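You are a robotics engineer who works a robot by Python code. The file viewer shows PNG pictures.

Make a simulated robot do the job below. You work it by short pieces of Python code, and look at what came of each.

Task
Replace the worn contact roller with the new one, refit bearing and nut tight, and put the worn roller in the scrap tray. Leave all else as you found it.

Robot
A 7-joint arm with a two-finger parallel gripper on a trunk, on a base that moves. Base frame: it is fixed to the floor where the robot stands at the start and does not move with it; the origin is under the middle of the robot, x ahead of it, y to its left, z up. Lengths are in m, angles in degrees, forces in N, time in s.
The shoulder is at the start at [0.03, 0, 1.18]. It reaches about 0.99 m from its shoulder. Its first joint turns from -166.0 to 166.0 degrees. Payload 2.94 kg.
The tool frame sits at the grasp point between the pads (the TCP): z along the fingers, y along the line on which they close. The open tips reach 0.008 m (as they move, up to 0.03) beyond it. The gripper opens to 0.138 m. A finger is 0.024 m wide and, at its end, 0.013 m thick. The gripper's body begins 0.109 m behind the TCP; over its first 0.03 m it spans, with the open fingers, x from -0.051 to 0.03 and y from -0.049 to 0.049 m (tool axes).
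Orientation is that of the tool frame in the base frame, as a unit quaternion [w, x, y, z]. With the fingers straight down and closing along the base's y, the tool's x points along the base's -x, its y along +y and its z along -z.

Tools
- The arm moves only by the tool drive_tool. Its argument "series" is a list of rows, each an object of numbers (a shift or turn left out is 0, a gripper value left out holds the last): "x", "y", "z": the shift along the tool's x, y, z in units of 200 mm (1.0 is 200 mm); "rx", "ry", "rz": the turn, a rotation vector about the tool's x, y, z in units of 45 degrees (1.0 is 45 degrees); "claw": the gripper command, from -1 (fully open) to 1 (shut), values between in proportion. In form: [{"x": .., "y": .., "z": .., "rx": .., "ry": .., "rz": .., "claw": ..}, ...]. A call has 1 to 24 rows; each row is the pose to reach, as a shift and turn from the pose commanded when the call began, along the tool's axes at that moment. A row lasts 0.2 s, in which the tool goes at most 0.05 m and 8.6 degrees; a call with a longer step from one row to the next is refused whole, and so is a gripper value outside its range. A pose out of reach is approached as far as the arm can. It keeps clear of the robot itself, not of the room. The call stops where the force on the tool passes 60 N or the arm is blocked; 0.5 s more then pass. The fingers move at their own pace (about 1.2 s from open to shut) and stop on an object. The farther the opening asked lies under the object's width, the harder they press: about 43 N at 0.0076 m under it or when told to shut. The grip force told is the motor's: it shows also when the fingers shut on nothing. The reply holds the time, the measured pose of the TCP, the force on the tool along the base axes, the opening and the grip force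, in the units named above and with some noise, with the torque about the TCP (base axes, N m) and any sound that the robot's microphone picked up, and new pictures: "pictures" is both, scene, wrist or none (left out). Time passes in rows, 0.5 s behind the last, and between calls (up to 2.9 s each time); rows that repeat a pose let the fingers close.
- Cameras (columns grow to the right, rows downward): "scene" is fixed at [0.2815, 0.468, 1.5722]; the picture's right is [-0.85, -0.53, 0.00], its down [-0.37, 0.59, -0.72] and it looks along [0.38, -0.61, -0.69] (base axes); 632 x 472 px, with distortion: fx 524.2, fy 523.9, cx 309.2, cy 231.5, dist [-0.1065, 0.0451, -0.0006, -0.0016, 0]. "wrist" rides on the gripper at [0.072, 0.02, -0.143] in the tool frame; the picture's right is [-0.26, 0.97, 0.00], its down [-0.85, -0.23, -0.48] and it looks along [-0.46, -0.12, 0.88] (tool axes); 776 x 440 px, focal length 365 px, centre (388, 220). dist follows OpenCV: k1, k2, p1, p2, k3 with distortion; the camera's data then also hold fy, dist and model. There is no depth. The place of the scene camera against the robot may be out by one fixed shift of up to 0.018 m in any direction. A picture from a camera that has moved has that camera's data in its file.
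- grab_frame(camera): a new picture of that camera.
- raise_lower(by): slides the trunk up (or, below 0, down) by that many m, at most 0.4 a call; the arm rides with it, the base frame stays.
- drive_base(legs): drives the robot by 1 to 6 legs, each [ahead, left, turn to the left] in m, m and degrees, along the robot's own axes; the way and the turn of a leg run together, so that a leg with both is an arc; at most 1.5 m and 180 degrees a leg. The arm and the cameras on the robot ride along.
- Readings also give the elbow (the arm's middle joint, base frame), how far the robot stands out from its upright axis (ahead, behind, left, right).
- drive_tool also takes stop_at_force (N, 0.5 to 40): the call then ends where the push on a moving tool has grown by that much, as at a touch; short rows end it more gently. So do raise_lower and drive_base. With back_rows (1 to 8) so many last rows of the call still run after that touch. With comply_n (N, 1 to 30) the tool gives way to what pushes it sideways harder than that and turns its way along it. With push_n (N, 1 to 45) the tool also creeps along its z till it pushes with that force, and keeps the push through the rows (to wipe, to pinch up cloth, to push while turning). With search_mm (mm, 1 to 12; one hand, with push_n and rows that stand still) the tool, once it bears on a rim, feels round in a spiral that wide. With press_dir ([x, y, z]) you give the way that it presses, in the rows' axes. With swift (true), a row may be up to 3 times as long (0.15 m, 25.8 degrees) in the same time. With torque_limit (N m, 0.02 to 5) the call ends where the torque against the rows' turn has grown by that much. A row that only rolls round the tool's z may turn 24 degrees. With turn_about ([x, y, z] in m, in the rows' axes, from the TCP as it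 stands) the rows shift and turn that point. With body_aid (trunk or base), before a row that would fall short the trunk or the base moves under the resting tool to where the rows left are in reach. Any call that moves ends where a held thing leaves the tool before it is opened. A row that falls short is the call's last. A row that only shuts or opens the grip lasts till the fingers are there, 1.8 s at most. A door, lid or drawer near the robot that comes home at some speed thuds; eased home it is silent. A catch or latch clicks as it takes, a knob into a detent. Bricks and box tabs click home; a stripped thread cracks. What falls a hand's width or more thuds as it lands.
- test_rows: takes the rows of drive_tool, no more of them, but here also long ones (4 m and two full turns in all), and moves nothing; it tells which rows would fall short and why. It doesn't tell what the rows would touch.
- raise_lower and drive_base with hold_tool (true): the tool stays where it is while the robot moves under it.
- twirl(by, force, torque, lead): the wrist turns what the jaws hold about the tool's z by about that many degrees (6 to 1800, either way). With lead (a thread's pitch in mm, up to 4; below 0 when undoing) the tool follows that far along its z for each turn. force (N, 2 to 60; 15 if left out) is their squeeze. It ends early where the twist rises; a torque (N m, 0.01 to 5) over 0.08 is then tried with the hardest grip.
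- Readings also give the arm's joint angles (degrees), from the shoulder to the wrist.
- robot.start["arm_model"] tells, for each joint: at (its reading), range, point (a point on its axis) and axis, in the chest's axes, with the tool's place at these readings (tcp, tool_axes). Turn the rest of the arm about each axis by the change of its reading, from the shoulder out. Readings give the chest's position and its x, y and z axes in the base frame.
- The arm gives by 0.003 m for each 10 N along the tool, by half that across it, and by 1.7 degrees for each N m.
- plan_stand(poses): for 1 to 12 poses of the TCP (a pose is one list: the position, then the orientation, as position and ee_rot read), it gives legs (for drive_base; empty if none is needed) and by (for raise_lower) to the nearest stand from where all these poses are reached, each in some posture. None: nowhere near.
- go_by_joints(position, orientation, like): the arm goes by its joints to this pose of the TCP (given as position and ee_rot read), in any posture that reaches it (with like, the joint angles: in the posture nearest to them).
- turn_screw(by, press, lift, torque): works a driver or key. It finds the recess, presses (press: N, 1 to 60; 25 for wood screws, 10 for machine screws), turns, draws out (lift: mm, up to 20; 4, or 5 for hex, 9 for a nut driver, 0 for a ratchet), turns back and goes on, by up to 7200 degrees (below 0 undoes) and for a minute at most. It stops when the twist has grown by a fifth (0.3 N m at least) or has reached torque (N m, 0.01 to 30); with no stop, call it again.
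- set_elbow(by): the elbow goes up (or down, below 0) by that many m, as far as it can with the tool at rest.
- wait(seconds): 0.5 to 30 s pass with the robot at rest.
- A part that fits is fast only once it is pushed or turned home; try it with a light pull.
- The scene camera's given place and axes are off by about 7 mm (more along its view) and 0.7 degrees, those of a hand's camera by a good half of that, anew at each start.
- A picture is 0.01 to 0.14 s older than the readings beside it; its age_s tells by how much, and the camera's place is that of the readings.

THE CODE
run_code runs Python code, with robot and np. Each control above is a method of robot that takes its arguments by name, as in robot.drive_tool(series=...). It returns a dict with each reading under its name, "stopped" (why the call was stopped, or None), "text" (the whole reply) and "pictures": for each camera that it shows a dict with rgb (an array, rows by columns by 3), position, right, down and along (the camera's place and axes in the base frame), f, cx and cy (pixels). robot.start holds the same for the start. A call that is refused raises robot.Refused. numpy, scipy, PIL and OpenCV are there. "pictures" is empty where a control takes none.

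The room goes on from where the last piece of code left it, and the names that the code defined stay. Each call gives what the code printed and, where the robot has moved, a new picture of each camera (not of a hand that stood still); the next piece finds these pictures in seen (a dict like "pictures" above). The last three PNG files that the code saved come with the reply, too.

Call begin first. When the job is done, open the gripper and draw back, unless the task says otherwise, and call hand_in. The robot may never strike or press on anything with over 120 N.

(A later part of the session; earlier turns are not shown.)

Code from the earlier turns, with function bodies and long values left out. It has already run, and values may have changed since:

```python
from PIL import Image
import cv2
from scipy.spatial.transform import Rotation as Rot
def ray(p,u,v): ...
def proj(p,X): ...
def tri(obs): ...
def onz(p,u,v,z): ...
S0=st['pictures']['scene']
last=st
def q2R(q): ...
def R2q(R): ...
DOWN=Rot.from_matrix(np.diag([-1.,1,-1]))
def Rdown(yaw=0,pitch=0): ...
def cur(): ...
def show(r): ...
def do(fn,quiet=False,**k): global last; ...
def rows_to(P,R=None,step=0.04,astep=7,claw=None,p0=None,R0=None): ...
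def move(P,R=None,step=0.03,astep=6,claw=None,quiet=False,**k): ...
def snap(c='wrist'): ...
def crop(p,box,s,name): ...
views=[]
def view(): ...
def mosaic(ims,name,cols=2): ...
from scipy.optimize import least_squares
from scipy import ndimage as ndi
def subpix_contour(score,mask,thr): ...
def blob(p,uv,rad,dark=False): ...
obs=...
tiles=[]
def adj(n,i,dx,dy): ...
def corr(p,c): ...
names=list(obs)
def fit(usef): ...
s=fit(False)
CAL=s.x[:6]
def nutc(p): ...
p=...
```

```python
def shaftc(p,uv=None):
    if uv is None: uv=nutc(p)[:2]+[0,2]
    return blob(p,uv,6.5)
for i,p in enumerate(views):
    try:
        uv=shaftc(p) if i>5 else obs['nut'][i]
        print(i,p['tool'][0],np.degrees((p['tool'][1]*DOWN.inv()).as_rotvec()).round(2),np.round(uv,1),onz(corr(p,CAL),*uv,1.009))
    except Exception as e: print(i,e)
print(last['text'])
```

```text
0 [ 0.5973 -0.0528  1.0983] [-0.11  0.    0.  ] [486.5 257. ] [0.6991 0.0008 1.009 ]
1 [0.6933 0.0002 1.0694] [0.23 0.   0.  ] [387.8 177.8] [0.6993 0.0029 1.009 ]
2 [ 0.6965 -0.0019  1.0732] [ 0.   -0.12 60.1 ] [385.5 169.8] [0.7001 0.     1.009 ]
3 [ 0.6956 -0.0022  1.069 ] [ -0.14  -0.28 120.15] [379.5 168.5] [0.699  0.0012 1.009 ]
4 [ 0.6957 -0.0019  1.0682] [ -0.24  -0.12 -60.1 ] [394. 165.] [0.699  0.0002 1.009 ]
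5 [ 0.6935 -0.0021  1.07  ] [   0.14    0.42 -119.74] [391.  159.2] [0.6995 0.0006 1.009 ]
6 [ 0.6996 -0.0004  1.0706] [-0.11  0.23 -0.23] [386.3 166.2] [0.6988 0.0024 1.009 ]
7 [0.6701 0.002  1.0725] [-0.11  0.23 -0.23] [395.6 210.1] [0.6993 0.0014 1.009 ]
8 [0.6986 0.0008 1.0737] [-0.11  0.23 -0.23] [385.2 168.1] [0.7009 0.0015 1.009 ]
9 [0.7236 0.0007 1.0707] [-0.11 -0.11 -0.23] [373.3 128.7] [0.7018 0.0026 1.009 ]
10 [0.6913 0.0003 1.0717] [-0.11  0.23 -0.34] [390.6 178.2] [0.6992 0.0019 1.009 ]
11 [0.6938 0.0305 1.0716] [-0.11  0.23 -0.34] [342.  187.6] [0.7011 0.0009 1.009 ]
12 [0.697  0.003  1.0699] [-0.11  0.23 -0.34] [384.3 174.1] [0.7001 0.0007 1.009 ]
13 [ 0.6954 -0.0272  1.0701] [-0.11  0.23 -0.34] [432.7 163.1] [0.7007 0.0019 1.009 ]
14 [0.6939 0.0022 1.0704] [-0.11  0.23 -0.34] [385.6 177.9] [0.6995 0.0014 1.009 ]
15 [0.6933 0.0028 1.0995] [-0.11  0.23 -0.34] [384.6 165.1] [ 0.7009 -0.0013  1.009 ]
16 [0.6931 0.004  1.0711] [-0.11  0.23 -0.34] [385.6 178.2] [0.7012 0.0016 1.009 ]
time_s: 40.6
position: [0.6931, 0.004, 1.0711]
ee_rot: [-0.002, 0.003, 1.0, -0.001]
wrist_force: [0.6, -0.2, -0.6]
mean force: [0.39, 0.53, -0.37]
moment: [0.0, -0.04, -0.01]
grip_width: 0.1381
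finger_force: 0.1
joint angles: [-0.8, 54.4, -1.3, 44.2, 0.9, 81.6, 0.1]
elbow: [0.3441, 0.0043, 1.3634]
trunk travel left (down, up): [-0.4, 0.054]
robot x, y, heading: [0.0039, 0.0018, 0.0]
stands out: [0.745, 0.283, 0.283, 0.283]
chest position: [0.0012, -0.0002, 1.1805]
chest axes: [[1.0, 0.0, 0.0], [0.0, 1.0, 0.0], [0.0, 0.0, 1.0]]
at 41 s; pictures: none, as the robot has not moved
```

```python
def rel(d,n=1,hold=1,quiet=True,claw=None,rz=0,**k):
    "shift d in base axes"
    p0,R0=cur(); t=R0.inv().apply(np.array(d,float))
    rows=[dict(x=float(t[0]*i/n/.2),y=float(t[1]*i/n/.2),z=float(t[2]*i/n/.2),rz=rz*i/n/45) for i in range(1,n+1)]
    if claw is not None:
        for r in rows: r['claw']=claw
    return do('drive_tool',series=rows+[rows[-1]]*hold,quiet=quiet,**k)
NUT=np.array([0.6997,0.001,1.009])
def rep(tag):
    p=snap();uv=shaftc(p);e=onz(corr(p,CAL),*uv,1.009)-NUT
    print(tag,'read',np.array(last['position'])*1000,'img-corr',((np.array(last['position'])-e)*1000).round(1)[:2],last['joint angles'])
rep('start')
for d,n in [((0,0,0),1),((0,0,0),1),((0.002,0,0),1),((0.002,0,0),1),((0.002,0,0),1),((0,-0.002,0),1),((0,-0.002,0),1),((-0.002,0,0),1),((0.002,0,0),1),((0.02,0,0),8),((-0.02,0,0),8),((0,0,0.02),8),((0,0,-0.02),8)]:
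    rel(d,n);rep(str(d))
```

```text
start read [ 693.1    4.  1071.1] img-corr [691.6   3.4] [-0.8, 54.4, -1.3, 44.2, 0.9, 81.6, 0.1]
(0, 0, 0) read [ 693.1    4.  1071.3] img-corr [691.7   3.4] [-0.8, 54.4, -1.3, 44.2, 0.9, 81.6, 0.1]
(0, 0, 0) read [ 693.2    4.  1071.2] img-corr [691.7   3.4] [-0.8, 54.4, -1.3, 44.1, 0.9, 81.6, 0.1]
(0.002, 0, 0) read [ 695.1    2.5 1070.8] img-corr [694.7   3. ] [-0.7, 55.1, -1.3, 43.0, 0.9, 82.1, 0.1]
(0.002, 0, 0) read [ 698.3    1.5 1071.2] img-corr [697.8   1.4] [-0.7, 55.8, -1.3, 41.6, 0.9, 82.8, 0.1]
(0.002, 0, 0) read [ 700.3    0.7 1071.4] img-corr [699.6   0.6] [-0.6, 56.6, -1.3, 39.8, 0.9, 83.7, 0.0]
(0, -0.002, 0) read [ 699.5    0.  1072.1] img-corr [698.6  -0.9] [-0.5, 56.5, -1.3, 40.1, 0.9, 83.6, -0.1]
(0, -0.002, 0) read [ 699.5   -3.6 1071. ] img-corr [699.7  -5. ] [-0.2, 56.7, -1.3, 39.9, 0.9, 83.6, -0.4]
(-0.002, 0, 0) read [ 698.6   -4.1 1071.6] img-corr [697.9  -4.8] [-0.2, 55.9, -1.3, 41.2, 0.9, 83.1, -0.4]
(0.002, 0, 0) read [ 701.5   -2.9 1071. ] img-corr [701.1  -3.9] [-0.2, 56.7, -1.3, 39.7, 0.9, 83.8, -0.4]
(0.02, 0, 0) read [ 719.4   -4.1 1070.8] img-corr [719.1  -4. ] [-0.1, 65.1, -1.2, 23.6, 0.9, 91.5, -0.2]
(-0.02, 0, 0) read [ 700.1   -3.3 1072.3] img-corr [701.5  -4.6] [-0.3, 56.7, -1.3, 39.7, 0.9, 83.8, -0.3]
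(0, 0, 0.02) read [ 700.5   -3.9 1092.4] img-corr [699.2  -2. ] [-0.2, 56.7, -1.3, 36.5, 0.9, 87.0, -0.3]
(0, 0, -0.02) read [ 700.    -3.6 1070.3] img-corr [699.6  -4.5] [-0.2, 56.6, -1.2, 40.0, 0.9, 83.6, -0.4]
at 53 s; pictures: scene, wrist
```

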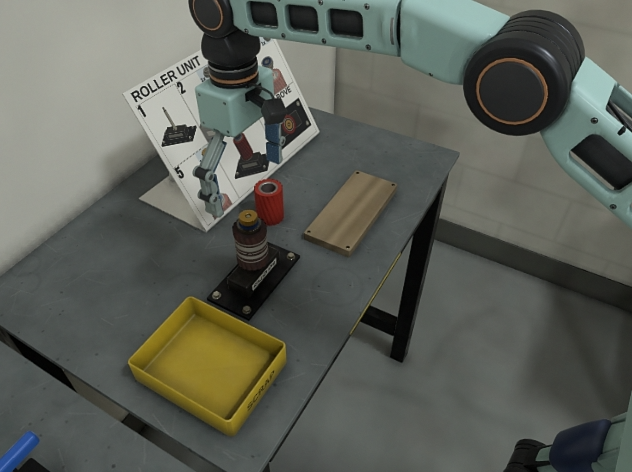

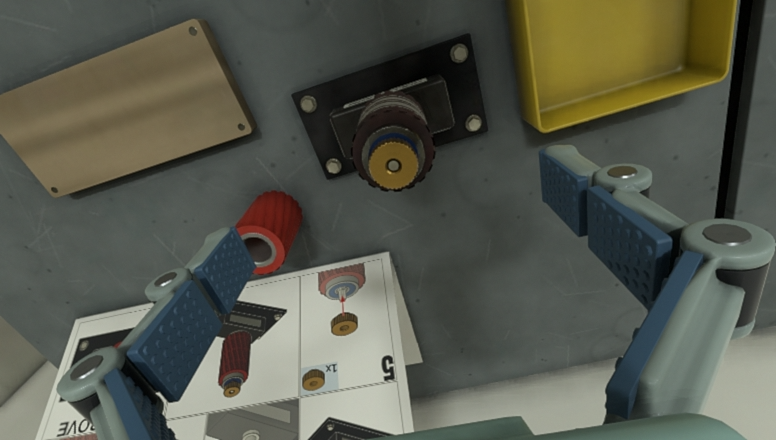

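```python
print('edge',onz(S0,350,333,0.855),onz(S0,458,153,0.855),'leg foot',onz(S0,398,358,0))
move([0.52,-0.003,1.12],Rdown(0))
r=do('drive_base',legs=[[0.13,0,0]])
print(r['text'])
```

```text
edge [0.4934 0.0069 0.855 ] [ 0.5245 -0.5758  0.855 ] leg foot [ 0.552  -0.5393  0.    ]
t 55.1 pos [0.5186, -0.0016, 1.1208] q [0.003, -0.003, 1.0, 0.0] F [-0.2, 0.3, -0.2] M [-0.03, 0.0, -0.02] w 0.1381 gf 0.0 stop None
t 56.6 pos [0.6491, -0.0049, 1.1189] q [0.001, -0.001, 1.0, 0.0] F [0.1, -1.3, 0.3] M [-0.02, 0.01, 0.02] w 0.1381 gf 0.0 stop None
time_s: 56.6
position: [0.6491, -0.0049, 1.1189]
ee_rot: [0.001, -0.001, 1.0, 0.0]
wrist_force: [0.1, -1.3, 0.3]
moment: [-0.02, 0.01, 0.02]
grip_width: 0.1381
finger_force: 0.0
joint angles: [-0.7, 20.1, -1.2, 94.4, 0.4, 65.3, -0.9]
elbow: [0.3167, -0.0021, 1.5039]
trunk travel left (down, up): [-0.4, 0.054]
robot x, y, heading: [0.1278, -0.0006, -0.1]
stands out: [0.571, 0.283, 0.283, 0.283]
chest position: [0.1298, -0.0003, 1.1798]
chest axes: [[1.0, -0.0024, -0.0003], [0.0024, 1.0, 0.0], [0.0003, 0.0, 1.0]]
at 57 s; pictures: scene, wrist
```

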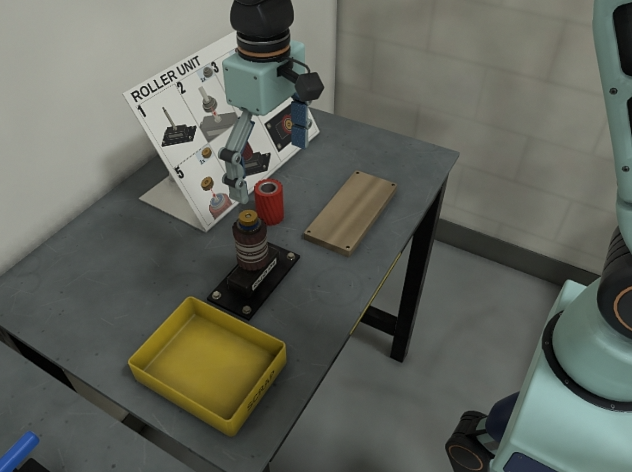

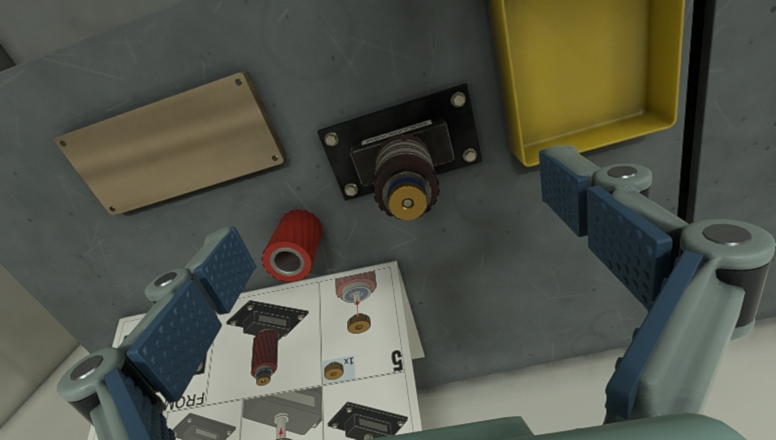

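```python
move([0.70,-0.20,1.12],Rdown(0,-15))
move([0.77,-0.22,1.09],Rdown(10,-28))
p=snap()
Image.fromarray(p['rgb'][::-1,::-1]).resize((1940,1100),Image.LANCZOS).save('a.png')
```

```text
t 58.6 pos [0.7011, -0.2006, 1.1218] q [0.128, -0.001, 0.992, 0.0] F [0.0, 0.0, 0.6] M [0.0, 0.0, -0.05] w 0.1381 gf 0.0 stop None
t 59.8 pos [0.7691, -0.2192, 1.0905] q [0.244, -0.084, 0.966, 0.02] F [-0.1, -0.1, 0.0] M [0.01, -0.01, 0.01] w 0.1381 gf 0.1 stop None
at 60 s; pictures: scene, wrist, a.png
```

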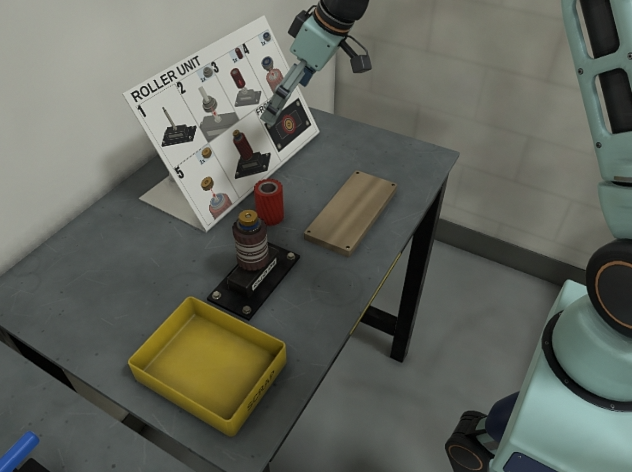

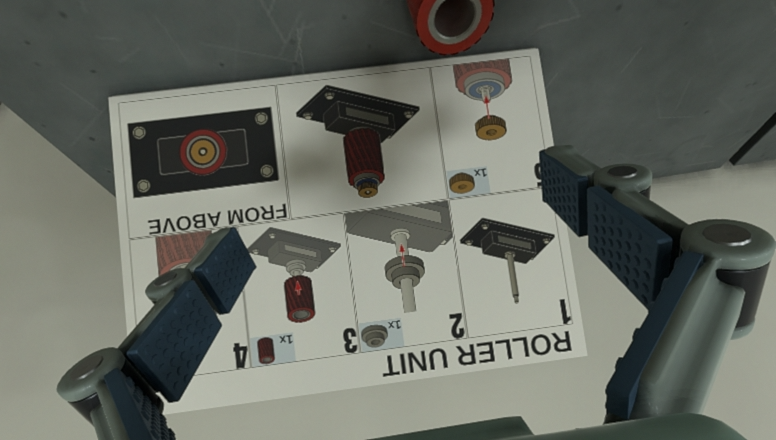

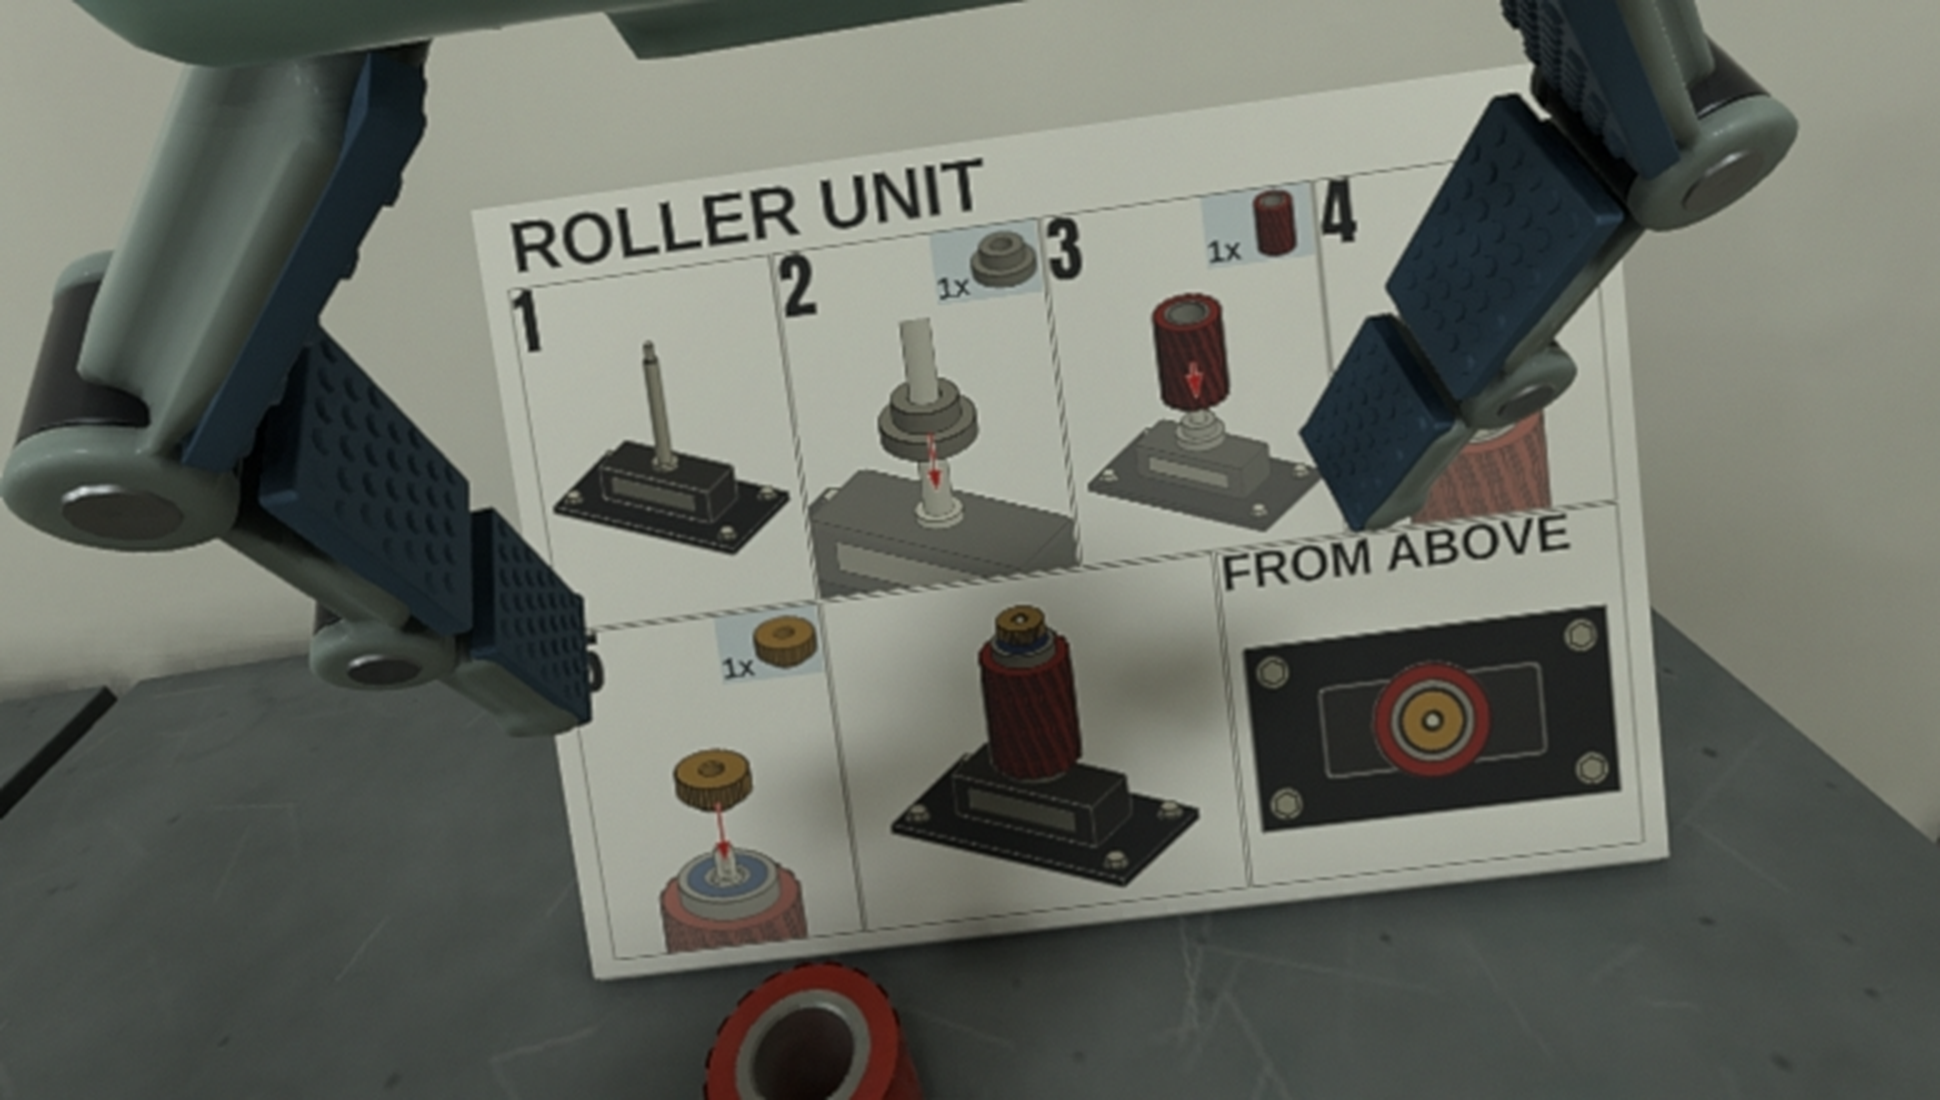

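```python
move([0.77,-0.28,1.10],Rdown(10,-28))
p=snap()
Image.fromarray(p['rgb'][::-1,::-1][60:360,200:600]).resize((1600,1200),Image.LANCZOS).save('a.png')
move([0.66,-0.05,1.12],Rdown(0,-28))
print(robot.test_rows(series=rows_to([0.66,0,1.0],Rdown(0,-50)))['text'])
move([0.64,0.0,1.06],Rdown(0,-45))
move([0.66,0.0,1.0],Rdown(0,-50))
side=view()
crop(side,(280,60,520,340),4.5,'b.png')
```

```text
t 61.0 pos [0.7693, -0.2794, 1.0971] q [0.242, -0.083, 0.967, 0.022] F [0.1, -0.5, -0.4] M [0.05, -0.01, 0.01] w 0.1381 gf 0.1 stop None
t 63.4 pos [0.6599, -0.0509, 1.1204] q [0.243, -0.003, 0.97, -0.001] F [0.4, -1.5, -0.2] M [-0.03, -0.01, 0.02] w 0.1381 gf 0.0 stop None
every row is in reach
t 64.9 pos [0.6386, 0.0005, 1.0622] q [0.382, 0.002, 0.924, -0.004] F [-0.5, 0.0, 0.4] M [0.0, 0.02, 0.0] w 0.1381 gf 0.0 stop None
t 66.0 pos [0.6617, 0.0017, 1.0015] q [0.423, 0.0, 0.906, 0.004] F [0.0, 0.9, 0.4] M [-0.02, 0.02, -0.01] w 0.1381 gf 0.0 stop None
at 66 s; pictures: scene, wrist, a.png, b.png
```

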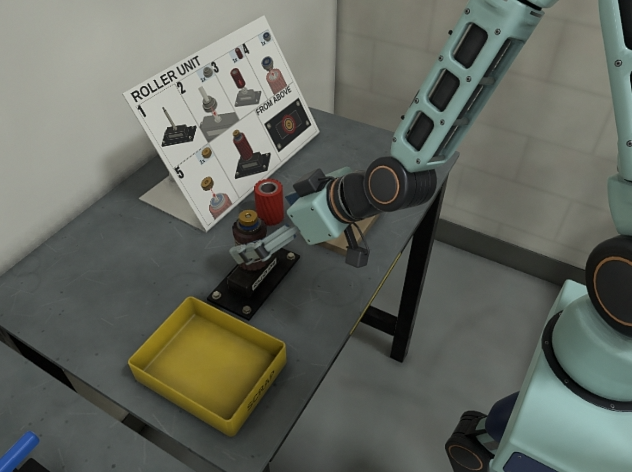

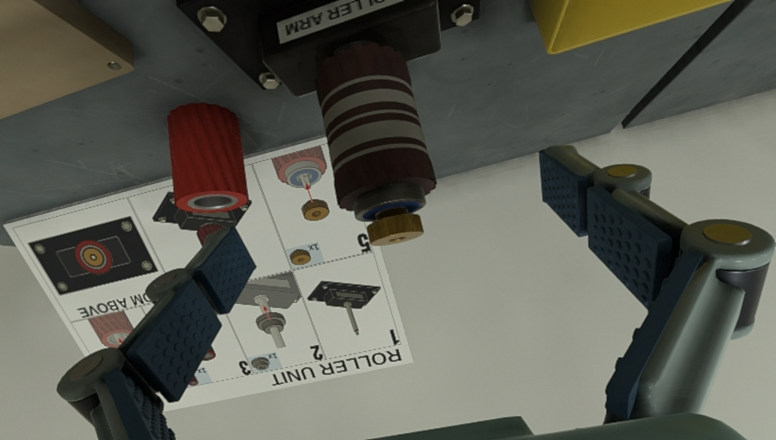

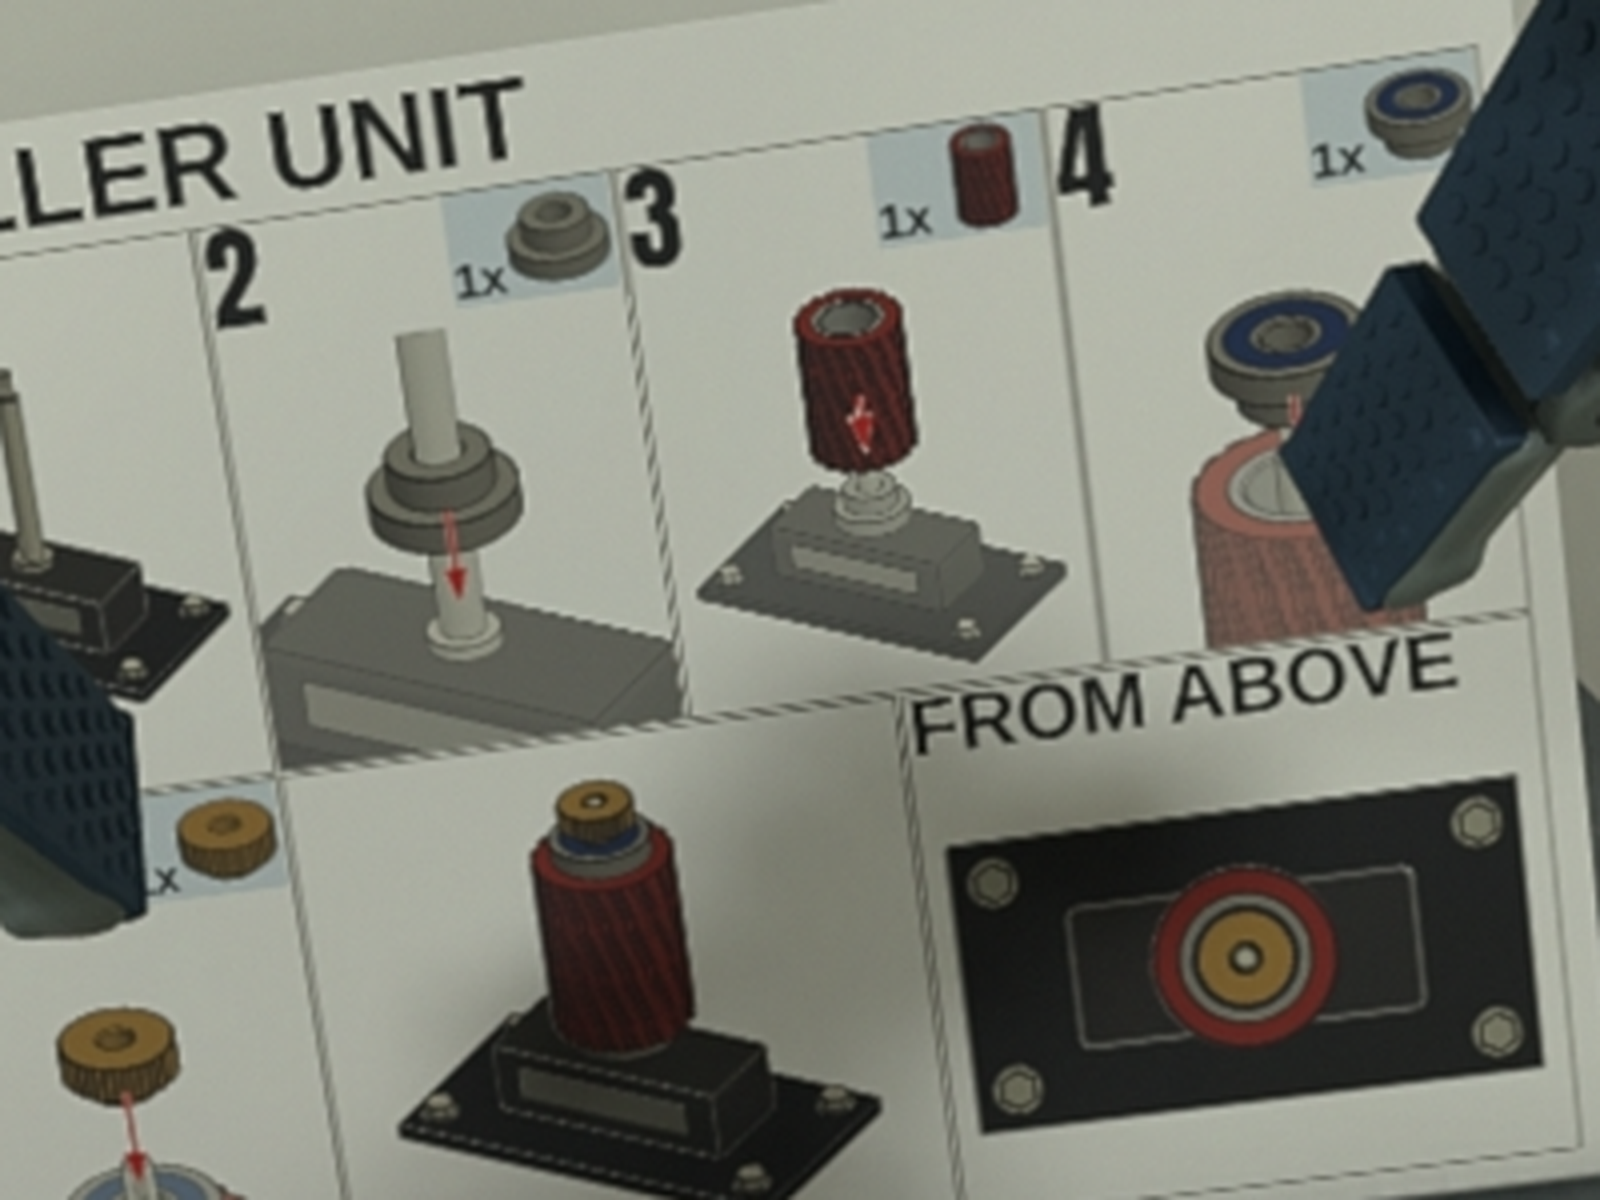

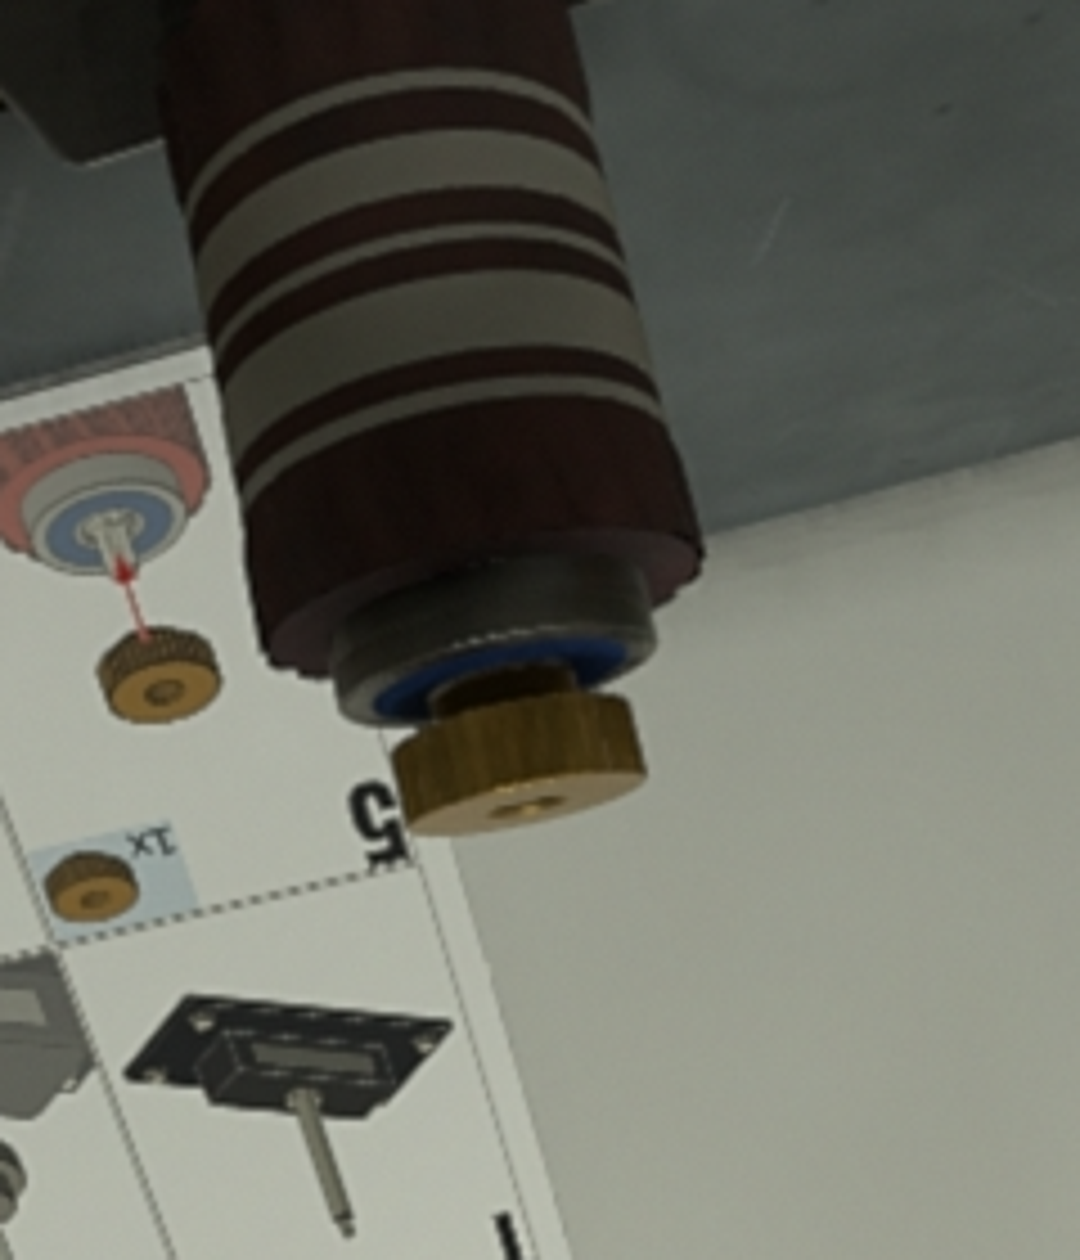

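```python
from PIL import ImageDraw
def rectify(p,O,U,V,ur,vr,s=8,name=None,grid=5,gain=1.6):
    us=np.arange(ur[0],ur[1],1/s);vs=np.arange(vr[1],vr[0],-1/s)
    uu,vv=np.meshgrid(us,vs)
    X=np.array(O)+uu[...,None]*np.array(U)/1000+vv[...,None]*np.array(V)/1000
    uv=proj(p,X.reshape(-1,3)).reshape(*uu.shape,2).astype(np.float32)
    a=cv2.remap(p['rgb'],uv[...,0],uv[...,1],cv2.INTER_CUBIC)
    a=np.clip(255*(a/255.)**(1/gain),0,255).astype(np.uint8)
    im=Image.fromarray(a);d=ImageDraw.Draw(im)
    if grid:
        for u in range(int(np.ceil(ur[0]/grid))*grid,int(ur[1]),grid):
            d.text(((u-ur[0])*s+2,0),str(u),fill=(255,255,0))
            for v in range(int(np.ceil(vr[0]/grid))*grid,int(vr[1]),grid):
                x,y=(u-ur[0])*s,(vr[1]-v)*s
                d.line([x-2,y,x+2,y],fill=(0,255,255));d.line([x,y-2,x,y+2],fill=(0,255,255))
        for v in range(int(np.ceil(vr[0]/grid))*grid,int(vr[1]),grid): d.text((0,(vr[1]-v)*s-5),str(v),fill=(255,255,0))
    if name: im.save(name)
    return np.array(im)
sc=corr(side,CAL);print(sc['position'])
rectify(sc,[0.6997,0,0],[0,-1,0],[0,0,1],(-50,50),(870,1025),8,'a.png');
```

```text
[0.5    0.0227 1.041 ]
at 66 s; pictures: a.png
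```

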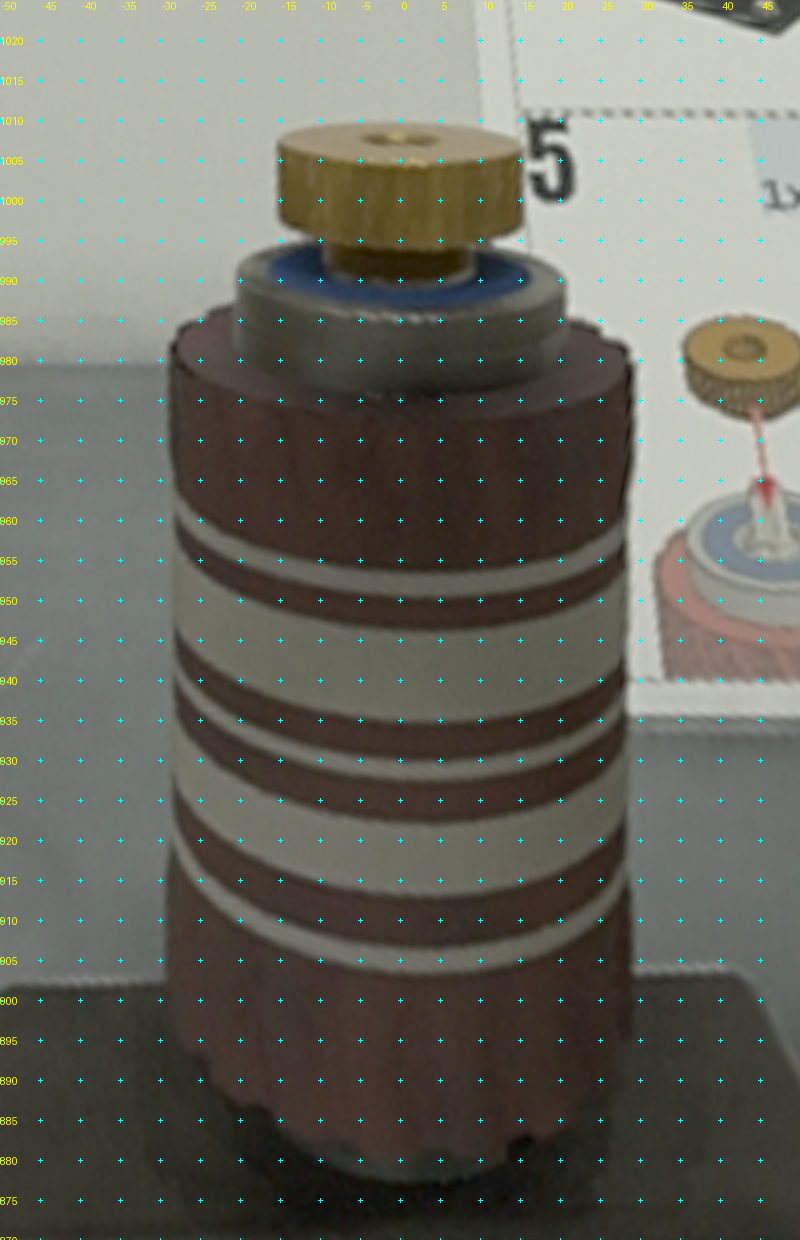

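```python
def cl(w): return float(np.clip(1-w/0.069,-1,1))
def grip(w,n=2,quiet=False):
    return do('drive_tool',series=[dict(claw=cl(w))]*n,quiet=quiet)
move([0.63,0.0,1.08],Rdown(0,-35))
move([0.63,-0.20,1.05],Rdown(0))
grip(0.0)
closed=view()
move([0.632,-0.22,0.925],Rdown(0))
def touch(dz=0.04,f=3,step=0.002):
    n=min(24,int(round(dz/step)))
    rows=[dict(z=dz*i/n/.2) for i in range(1,n+1)]
    r=do('drive_tool',series=rows,stop_at_force=f)
    return r
r=touch(0.04,3)
print(r['text'])
r=do('wait',seconds=0.6);print(r['mean force'])
```

```text
t 68.6 pos [0.6287, 0.0006, 1.0782] q [0.301, 0.001, 0.954, 0.001] F [-0.5, 1.6, -0.1] M [0.0, 0.0, -0.02] w 0.1381 gf 0.0 stop None
t 70.6 pos [0.632, -0.2008, 1.0491] q [-0.001, -0.002, 1.0, -0.002] F [-0.2, -0.1, 0.1] M [-0.05, 0.03, 0.0] w 0.1381 gf 0.0 stop None
t 72.3 pos [0.6321, -0.2005, 1.0499] q [-0.001, -0.002, 1.0, -0.002] F [-0.2, 0.6, 0.2] M [0.0, 0.02, 0.03] w 0.0001 gf 31.2 stop None
t 74.4 pos [0.6347, -0.2194, 0.926] q [0.002, -0.001, 1.0, 0.003] F [0.0, 0.0, -0.3] M [-0.05, -0.03, 0.01] w 0.0001 gf 31.6 stop None
t 78.4 pos [0.634, -0.2194, 0.8952] q [0.002, -0.001, 1.0, 0.002] F [-0.3, 0.7, 0.3] M [-0.02, -0.01, 0.0] w 0.0001 gf 31.5 stop stopped in row 18: the force on the tool changed by as much as was asked; the commanded pose now lies on the row's line, as far along as the tool got
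time_s: 78.4
position: [0.634, -0.2194, 0.8952]
ee_rot: [0.002, -0.001, 1.0, 0.002]
wrist_force: [-0.3, 0.7, 0.3]
moment: [-0.02, -0.01, 0.0]
grip_width: 0.0001
finger_force: 31.5
joint angles: [19.3, 43.9, -7.6, 97.1, 8.7, 39.5, -31.8]
elbow: [0.4153, -0.097, 1.4161]
joints allow a turn about the tool's z of: [240.0, -190.0]
trunk travel left (down, up): [-0.4, 0.054]
robot x, y, heading: [0.13, -0.0004, -0.4]
stands out: [0.556, 0.283, 0.283, 0.283]
chest position: [0.1302, -0.0011, 1.1799]
chest axes: [[1.0, -0.0024, 0.0], [0.0024, 1.0, 0.0], [0.0, 0.0, 1.0]]
stopped in row 18: the force on the tool changed by as much as was asked; the commanded pose now lies on the row's line, as far along as the tool got
t 79.0 pos [0.6325, -0.2199, 0.8946] q [0.002, -0.001, 1.0, 0.002] F [0.4, -0.2, 0.0] M [-0.02, -0.03, -0.03] w 0.0001 gf 31.3 stop None
[0.12, -0.18, -0.12]
at 79 s; pictures: scene, wrist
```

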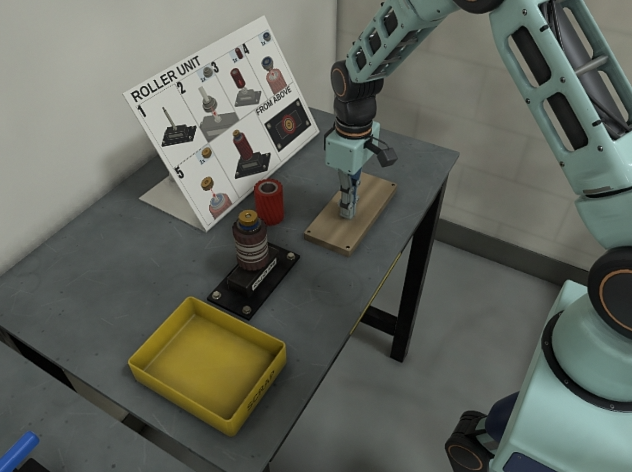

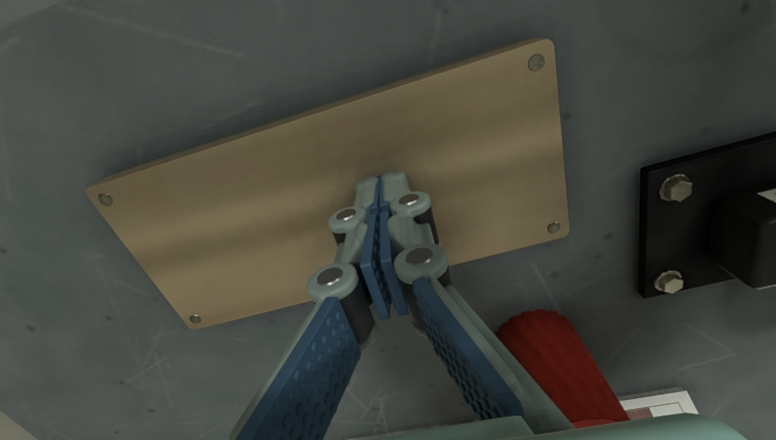

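```python
def mf(t=0.6):
    r=do('wait',seconds=t,quiet=True);return np.array(r['mean force'])
tz={}
for w in (0.0,0.030,0.041,0.057):
    rel([0,0,0.006],2);grip(w,quiet=True)
    r=touch(0.018,3,0.001);f=mf()
    tz[w]=last['position'][2]+0.0003*f[2];print(w,last['grip_width'],last['position'],f,tz[w])
    p=view();p['w']=last['grip_width']
rel([0,0,0.03],2,quiet=False)
mosaic([v['rgb'] for v in views[-4:]],'a.png')
```

```text
t 82.4 pos [0.6331, -0.2206, 0.8942] q [0.002, -0.001, 1.0, 0.002] F [1.4, -0.7, 0.8] M [0.02, 0.0, -0.02] w 0.0001 gf 31.9 stop stopped in row 8: the force on the tool changed by as much as was asked; the commanded pose now lies on the row's line, as far along as the tool got
0.0 0.0001 [0.633, -0.2207, 0.8942] [0.04 0.04 0.16] 0.894248
t 86.9 pos [0.6324, -0.2207, 0.899] q [0.002, -0.001, 1.0, 0.002] F [0.3, 0.3, 0.5] M [-0.01, 0.0, -0.05] w 0.0298 gf 0.0 stop stopped in row 6: the force on the tool changed by as much as was asked; the commanded pose now lies on the row's line, as far along as the tool got
0.03 0.0298 [0.6324, -0.2208, 0.899] [-0.09  0.08  0.  ] 0.899
t 91.6 pos [0.6315, -0.2202, 0.8989] q [0.002, -0.001, 1.0, 0.002] F [0.5, -0.3, 0.9] M [-0.01, -0.06, -0.01] w 0.0408 gf 0.1 stop stopped in row 8: the force on the tool changed by as much as was asked; the commanded pose now lies on the row's line, as far along as the tool got
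0.041 0.0408 [0.6315, -0.2202, 0.899] [0.19 0.02 0.61] 0.8991830000000001
t 96.3 pos [0.6326, -0.2206, 0.8959] q [0.002, -0.001, 1.0, 0.002] F [-1.0, -0.4, 0.2] M [0.0, 0.02, 0.01] w 0.0566 gf 0.0 stop stopped in row 8: the force on the tool changed by as much as was asked; the commanded pose now lies on the row's line, as far along as the tool got
0.057 0.0566 [0.6326, -0.2207, 0.896] [-0.21  0.18  0.28] 0.896084
t 98.2 pos [0.6326, -0.2213, 0.9288] q [0.002, -0.001, 1.0, 0.002] F [0.0, 0.4, -0.4] M [0.0, 0.0, 0.03] w 0.0566 gf 0.1 stop None
at 98 s; pictures: scene, wrist, a.png
```

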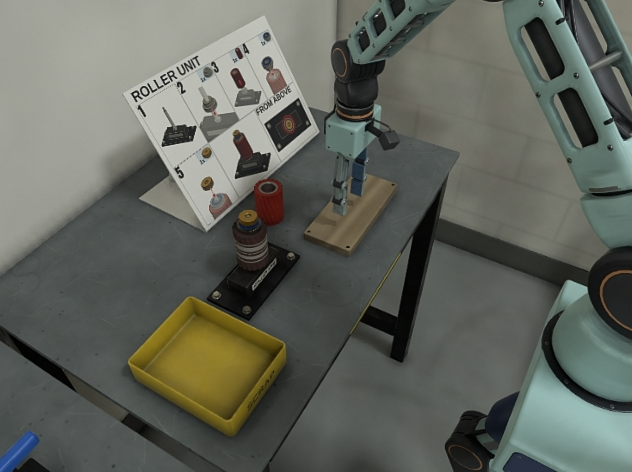

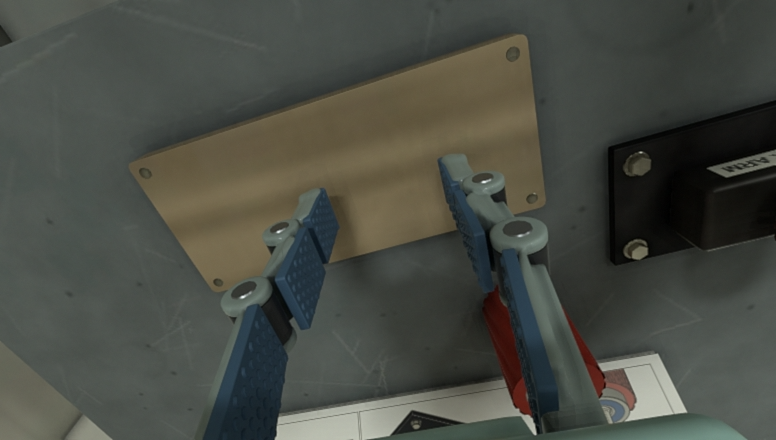

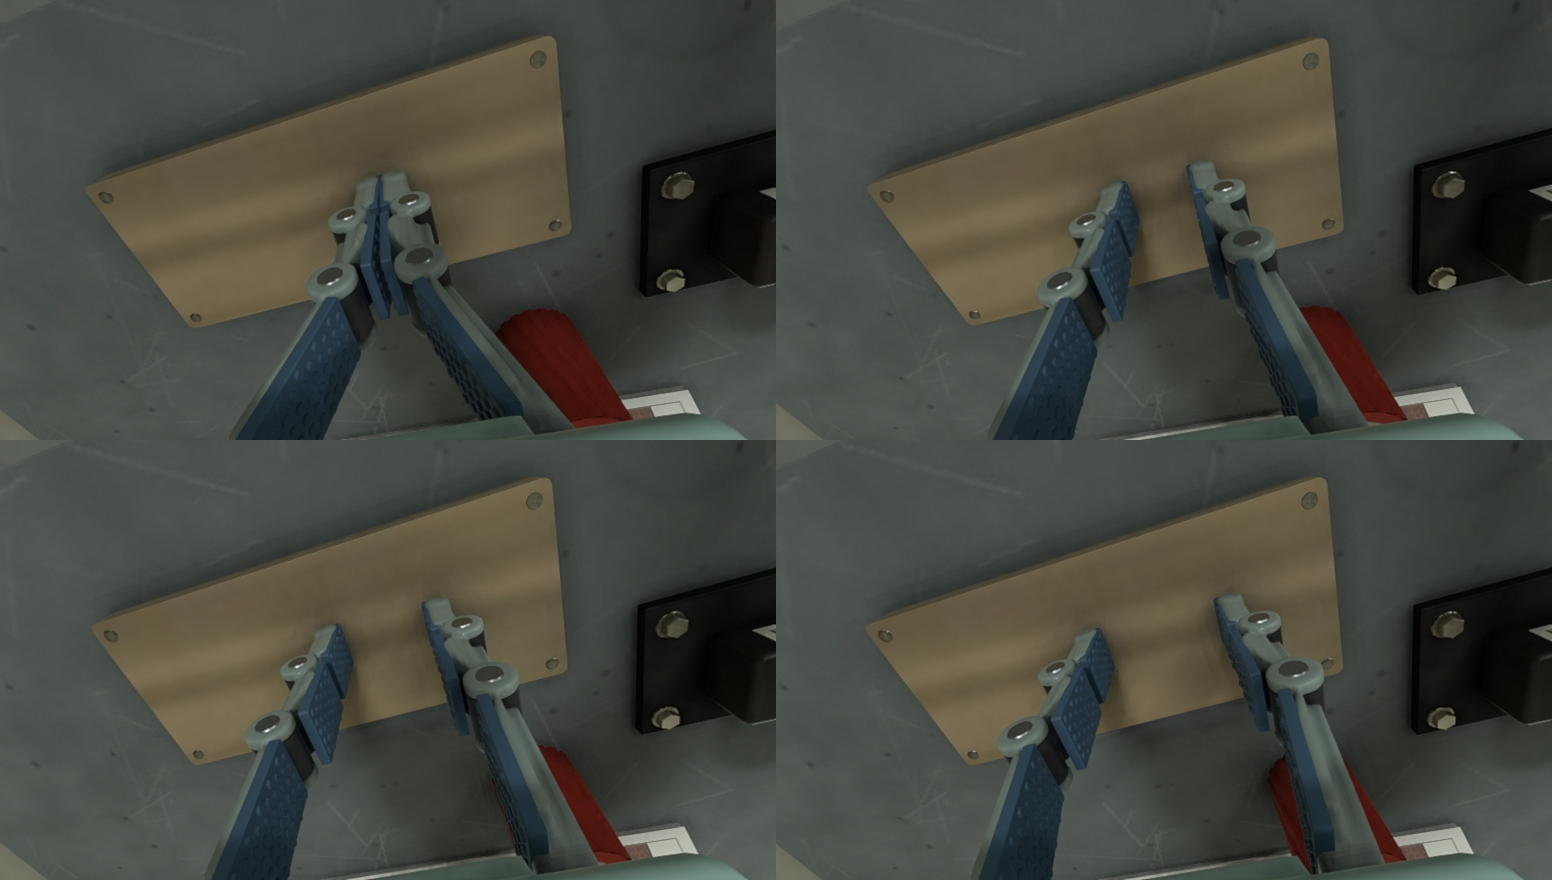

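```python
move([0.64,-0.18,1.08],Rdown(0),claw=cl(0.075))
move([0.6995,0.0,1.06],Rdown(0),claw=cl(0.075))
n0=len(views)
for yaw in (0,90,45,0,-45,-90,-135,-90,0):
    move([0.6995,0.0,1.055],Rdown(yaw),quiet=True);p=view()
    uv=shaftc(p,nutc(p)[:2]+[0,2.5]);p['uv']=uv
    print(yaw,last['position'],np.round(uv,1),onz(corr(p,CAL),*uv,1.007),last['joint angles'])
mosaic([cv2.drawMarker(v['rgb'].copy(),tuple(int(round(a)) for a in v['uv']),(255,0,0),0,6)[90:290,288:488] for v in views[n0:]],'a.png',5)
crop(p,(250,100,530,300),5,'b.png')
```

```text
t 100.0 pos [0.6377, -0.1786, 1.0775] q [-0.001, -0.001, 1.0, -0.002] F [0.7, 0.0, 0.0] M [-0.01, 0.05, -0.01] w 0.0744 gf 0.2 stop None
t 101.9 pos [0.7038, -0.0023, 1.0592] q [-0.002, -0.001, 1.0, -0.002] F [0.3, -0.2, 0.6] M [0.01, -0.05, 0.01] w 0.0744 gf 0.0 stop None
0 [0.6985, 0.0025, 1.0558] [382.7 178.5] [0.7004 0.0016 1.007 ] [-4.1, 31.3, -5.3, 88.2, 3.3, 60.4, -1.8]
90 [0.6993, -0.0006, 1.0559] [384.3 176.8] [0.6986 0.0026 1.007 ] [10.1, 32.1, 14.3, 87.8, -8.4, 61.2, -84.4]
45 [0.6989, 0.0019, 1.0566] [383.1 177.3] [0.7005 0.0018 1.007 ] [3.1, 31.4, 4.7, 87.8, -2.8, 61.0, -42.6]
0 [0.6997, -0.0016, 1.0528] [388.3 177.3] [0.7015 0.0007 1.007 ] [-3.2, 31.8, -4.6, 87.7, 2.9, 60.7, -2.3]
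-45 [0.7, -0.0011, 1.0548] [385.9 184.5] [ 0.7019 -0.0043  1.007 ] [-10.2, 32.1, -14.1, 87.8, 8.4, 61.0, 38.8]
-90 [0.6995, -0.0009, 1.0547] [387.  176.6] [0.6989 0.0014 1.007 ] [-17.8, 33.5, -25.1, 87.8, 15.3, 62.1, 78.9]
-135 [0.6987, 0.0024, 1.0568] [390.7 176.4] [ 0.6988 -0.0011  1.007 ] [-24.0, 35.3, -34.5, 87.8, 21.9, 63.6, 119.4]
-90 [0.7011, -0.0011, 1.0543] [389.5 183.1] [ 0.7006 -0.0064  1.007 ] [-17.2, 33.9, -24.6, 87.1, 15.2, 62.6, 79.3]
0 [0.6981, 0.0001, 1.0557] [386.5 177.9] [0.7011 0.001  1.007 ] [-3.7, 31.2, -5.0, 88.2, 2.8, 60.5, -2.2]
at 126 s; pictures: scene, wrist, a.png, b.png
```

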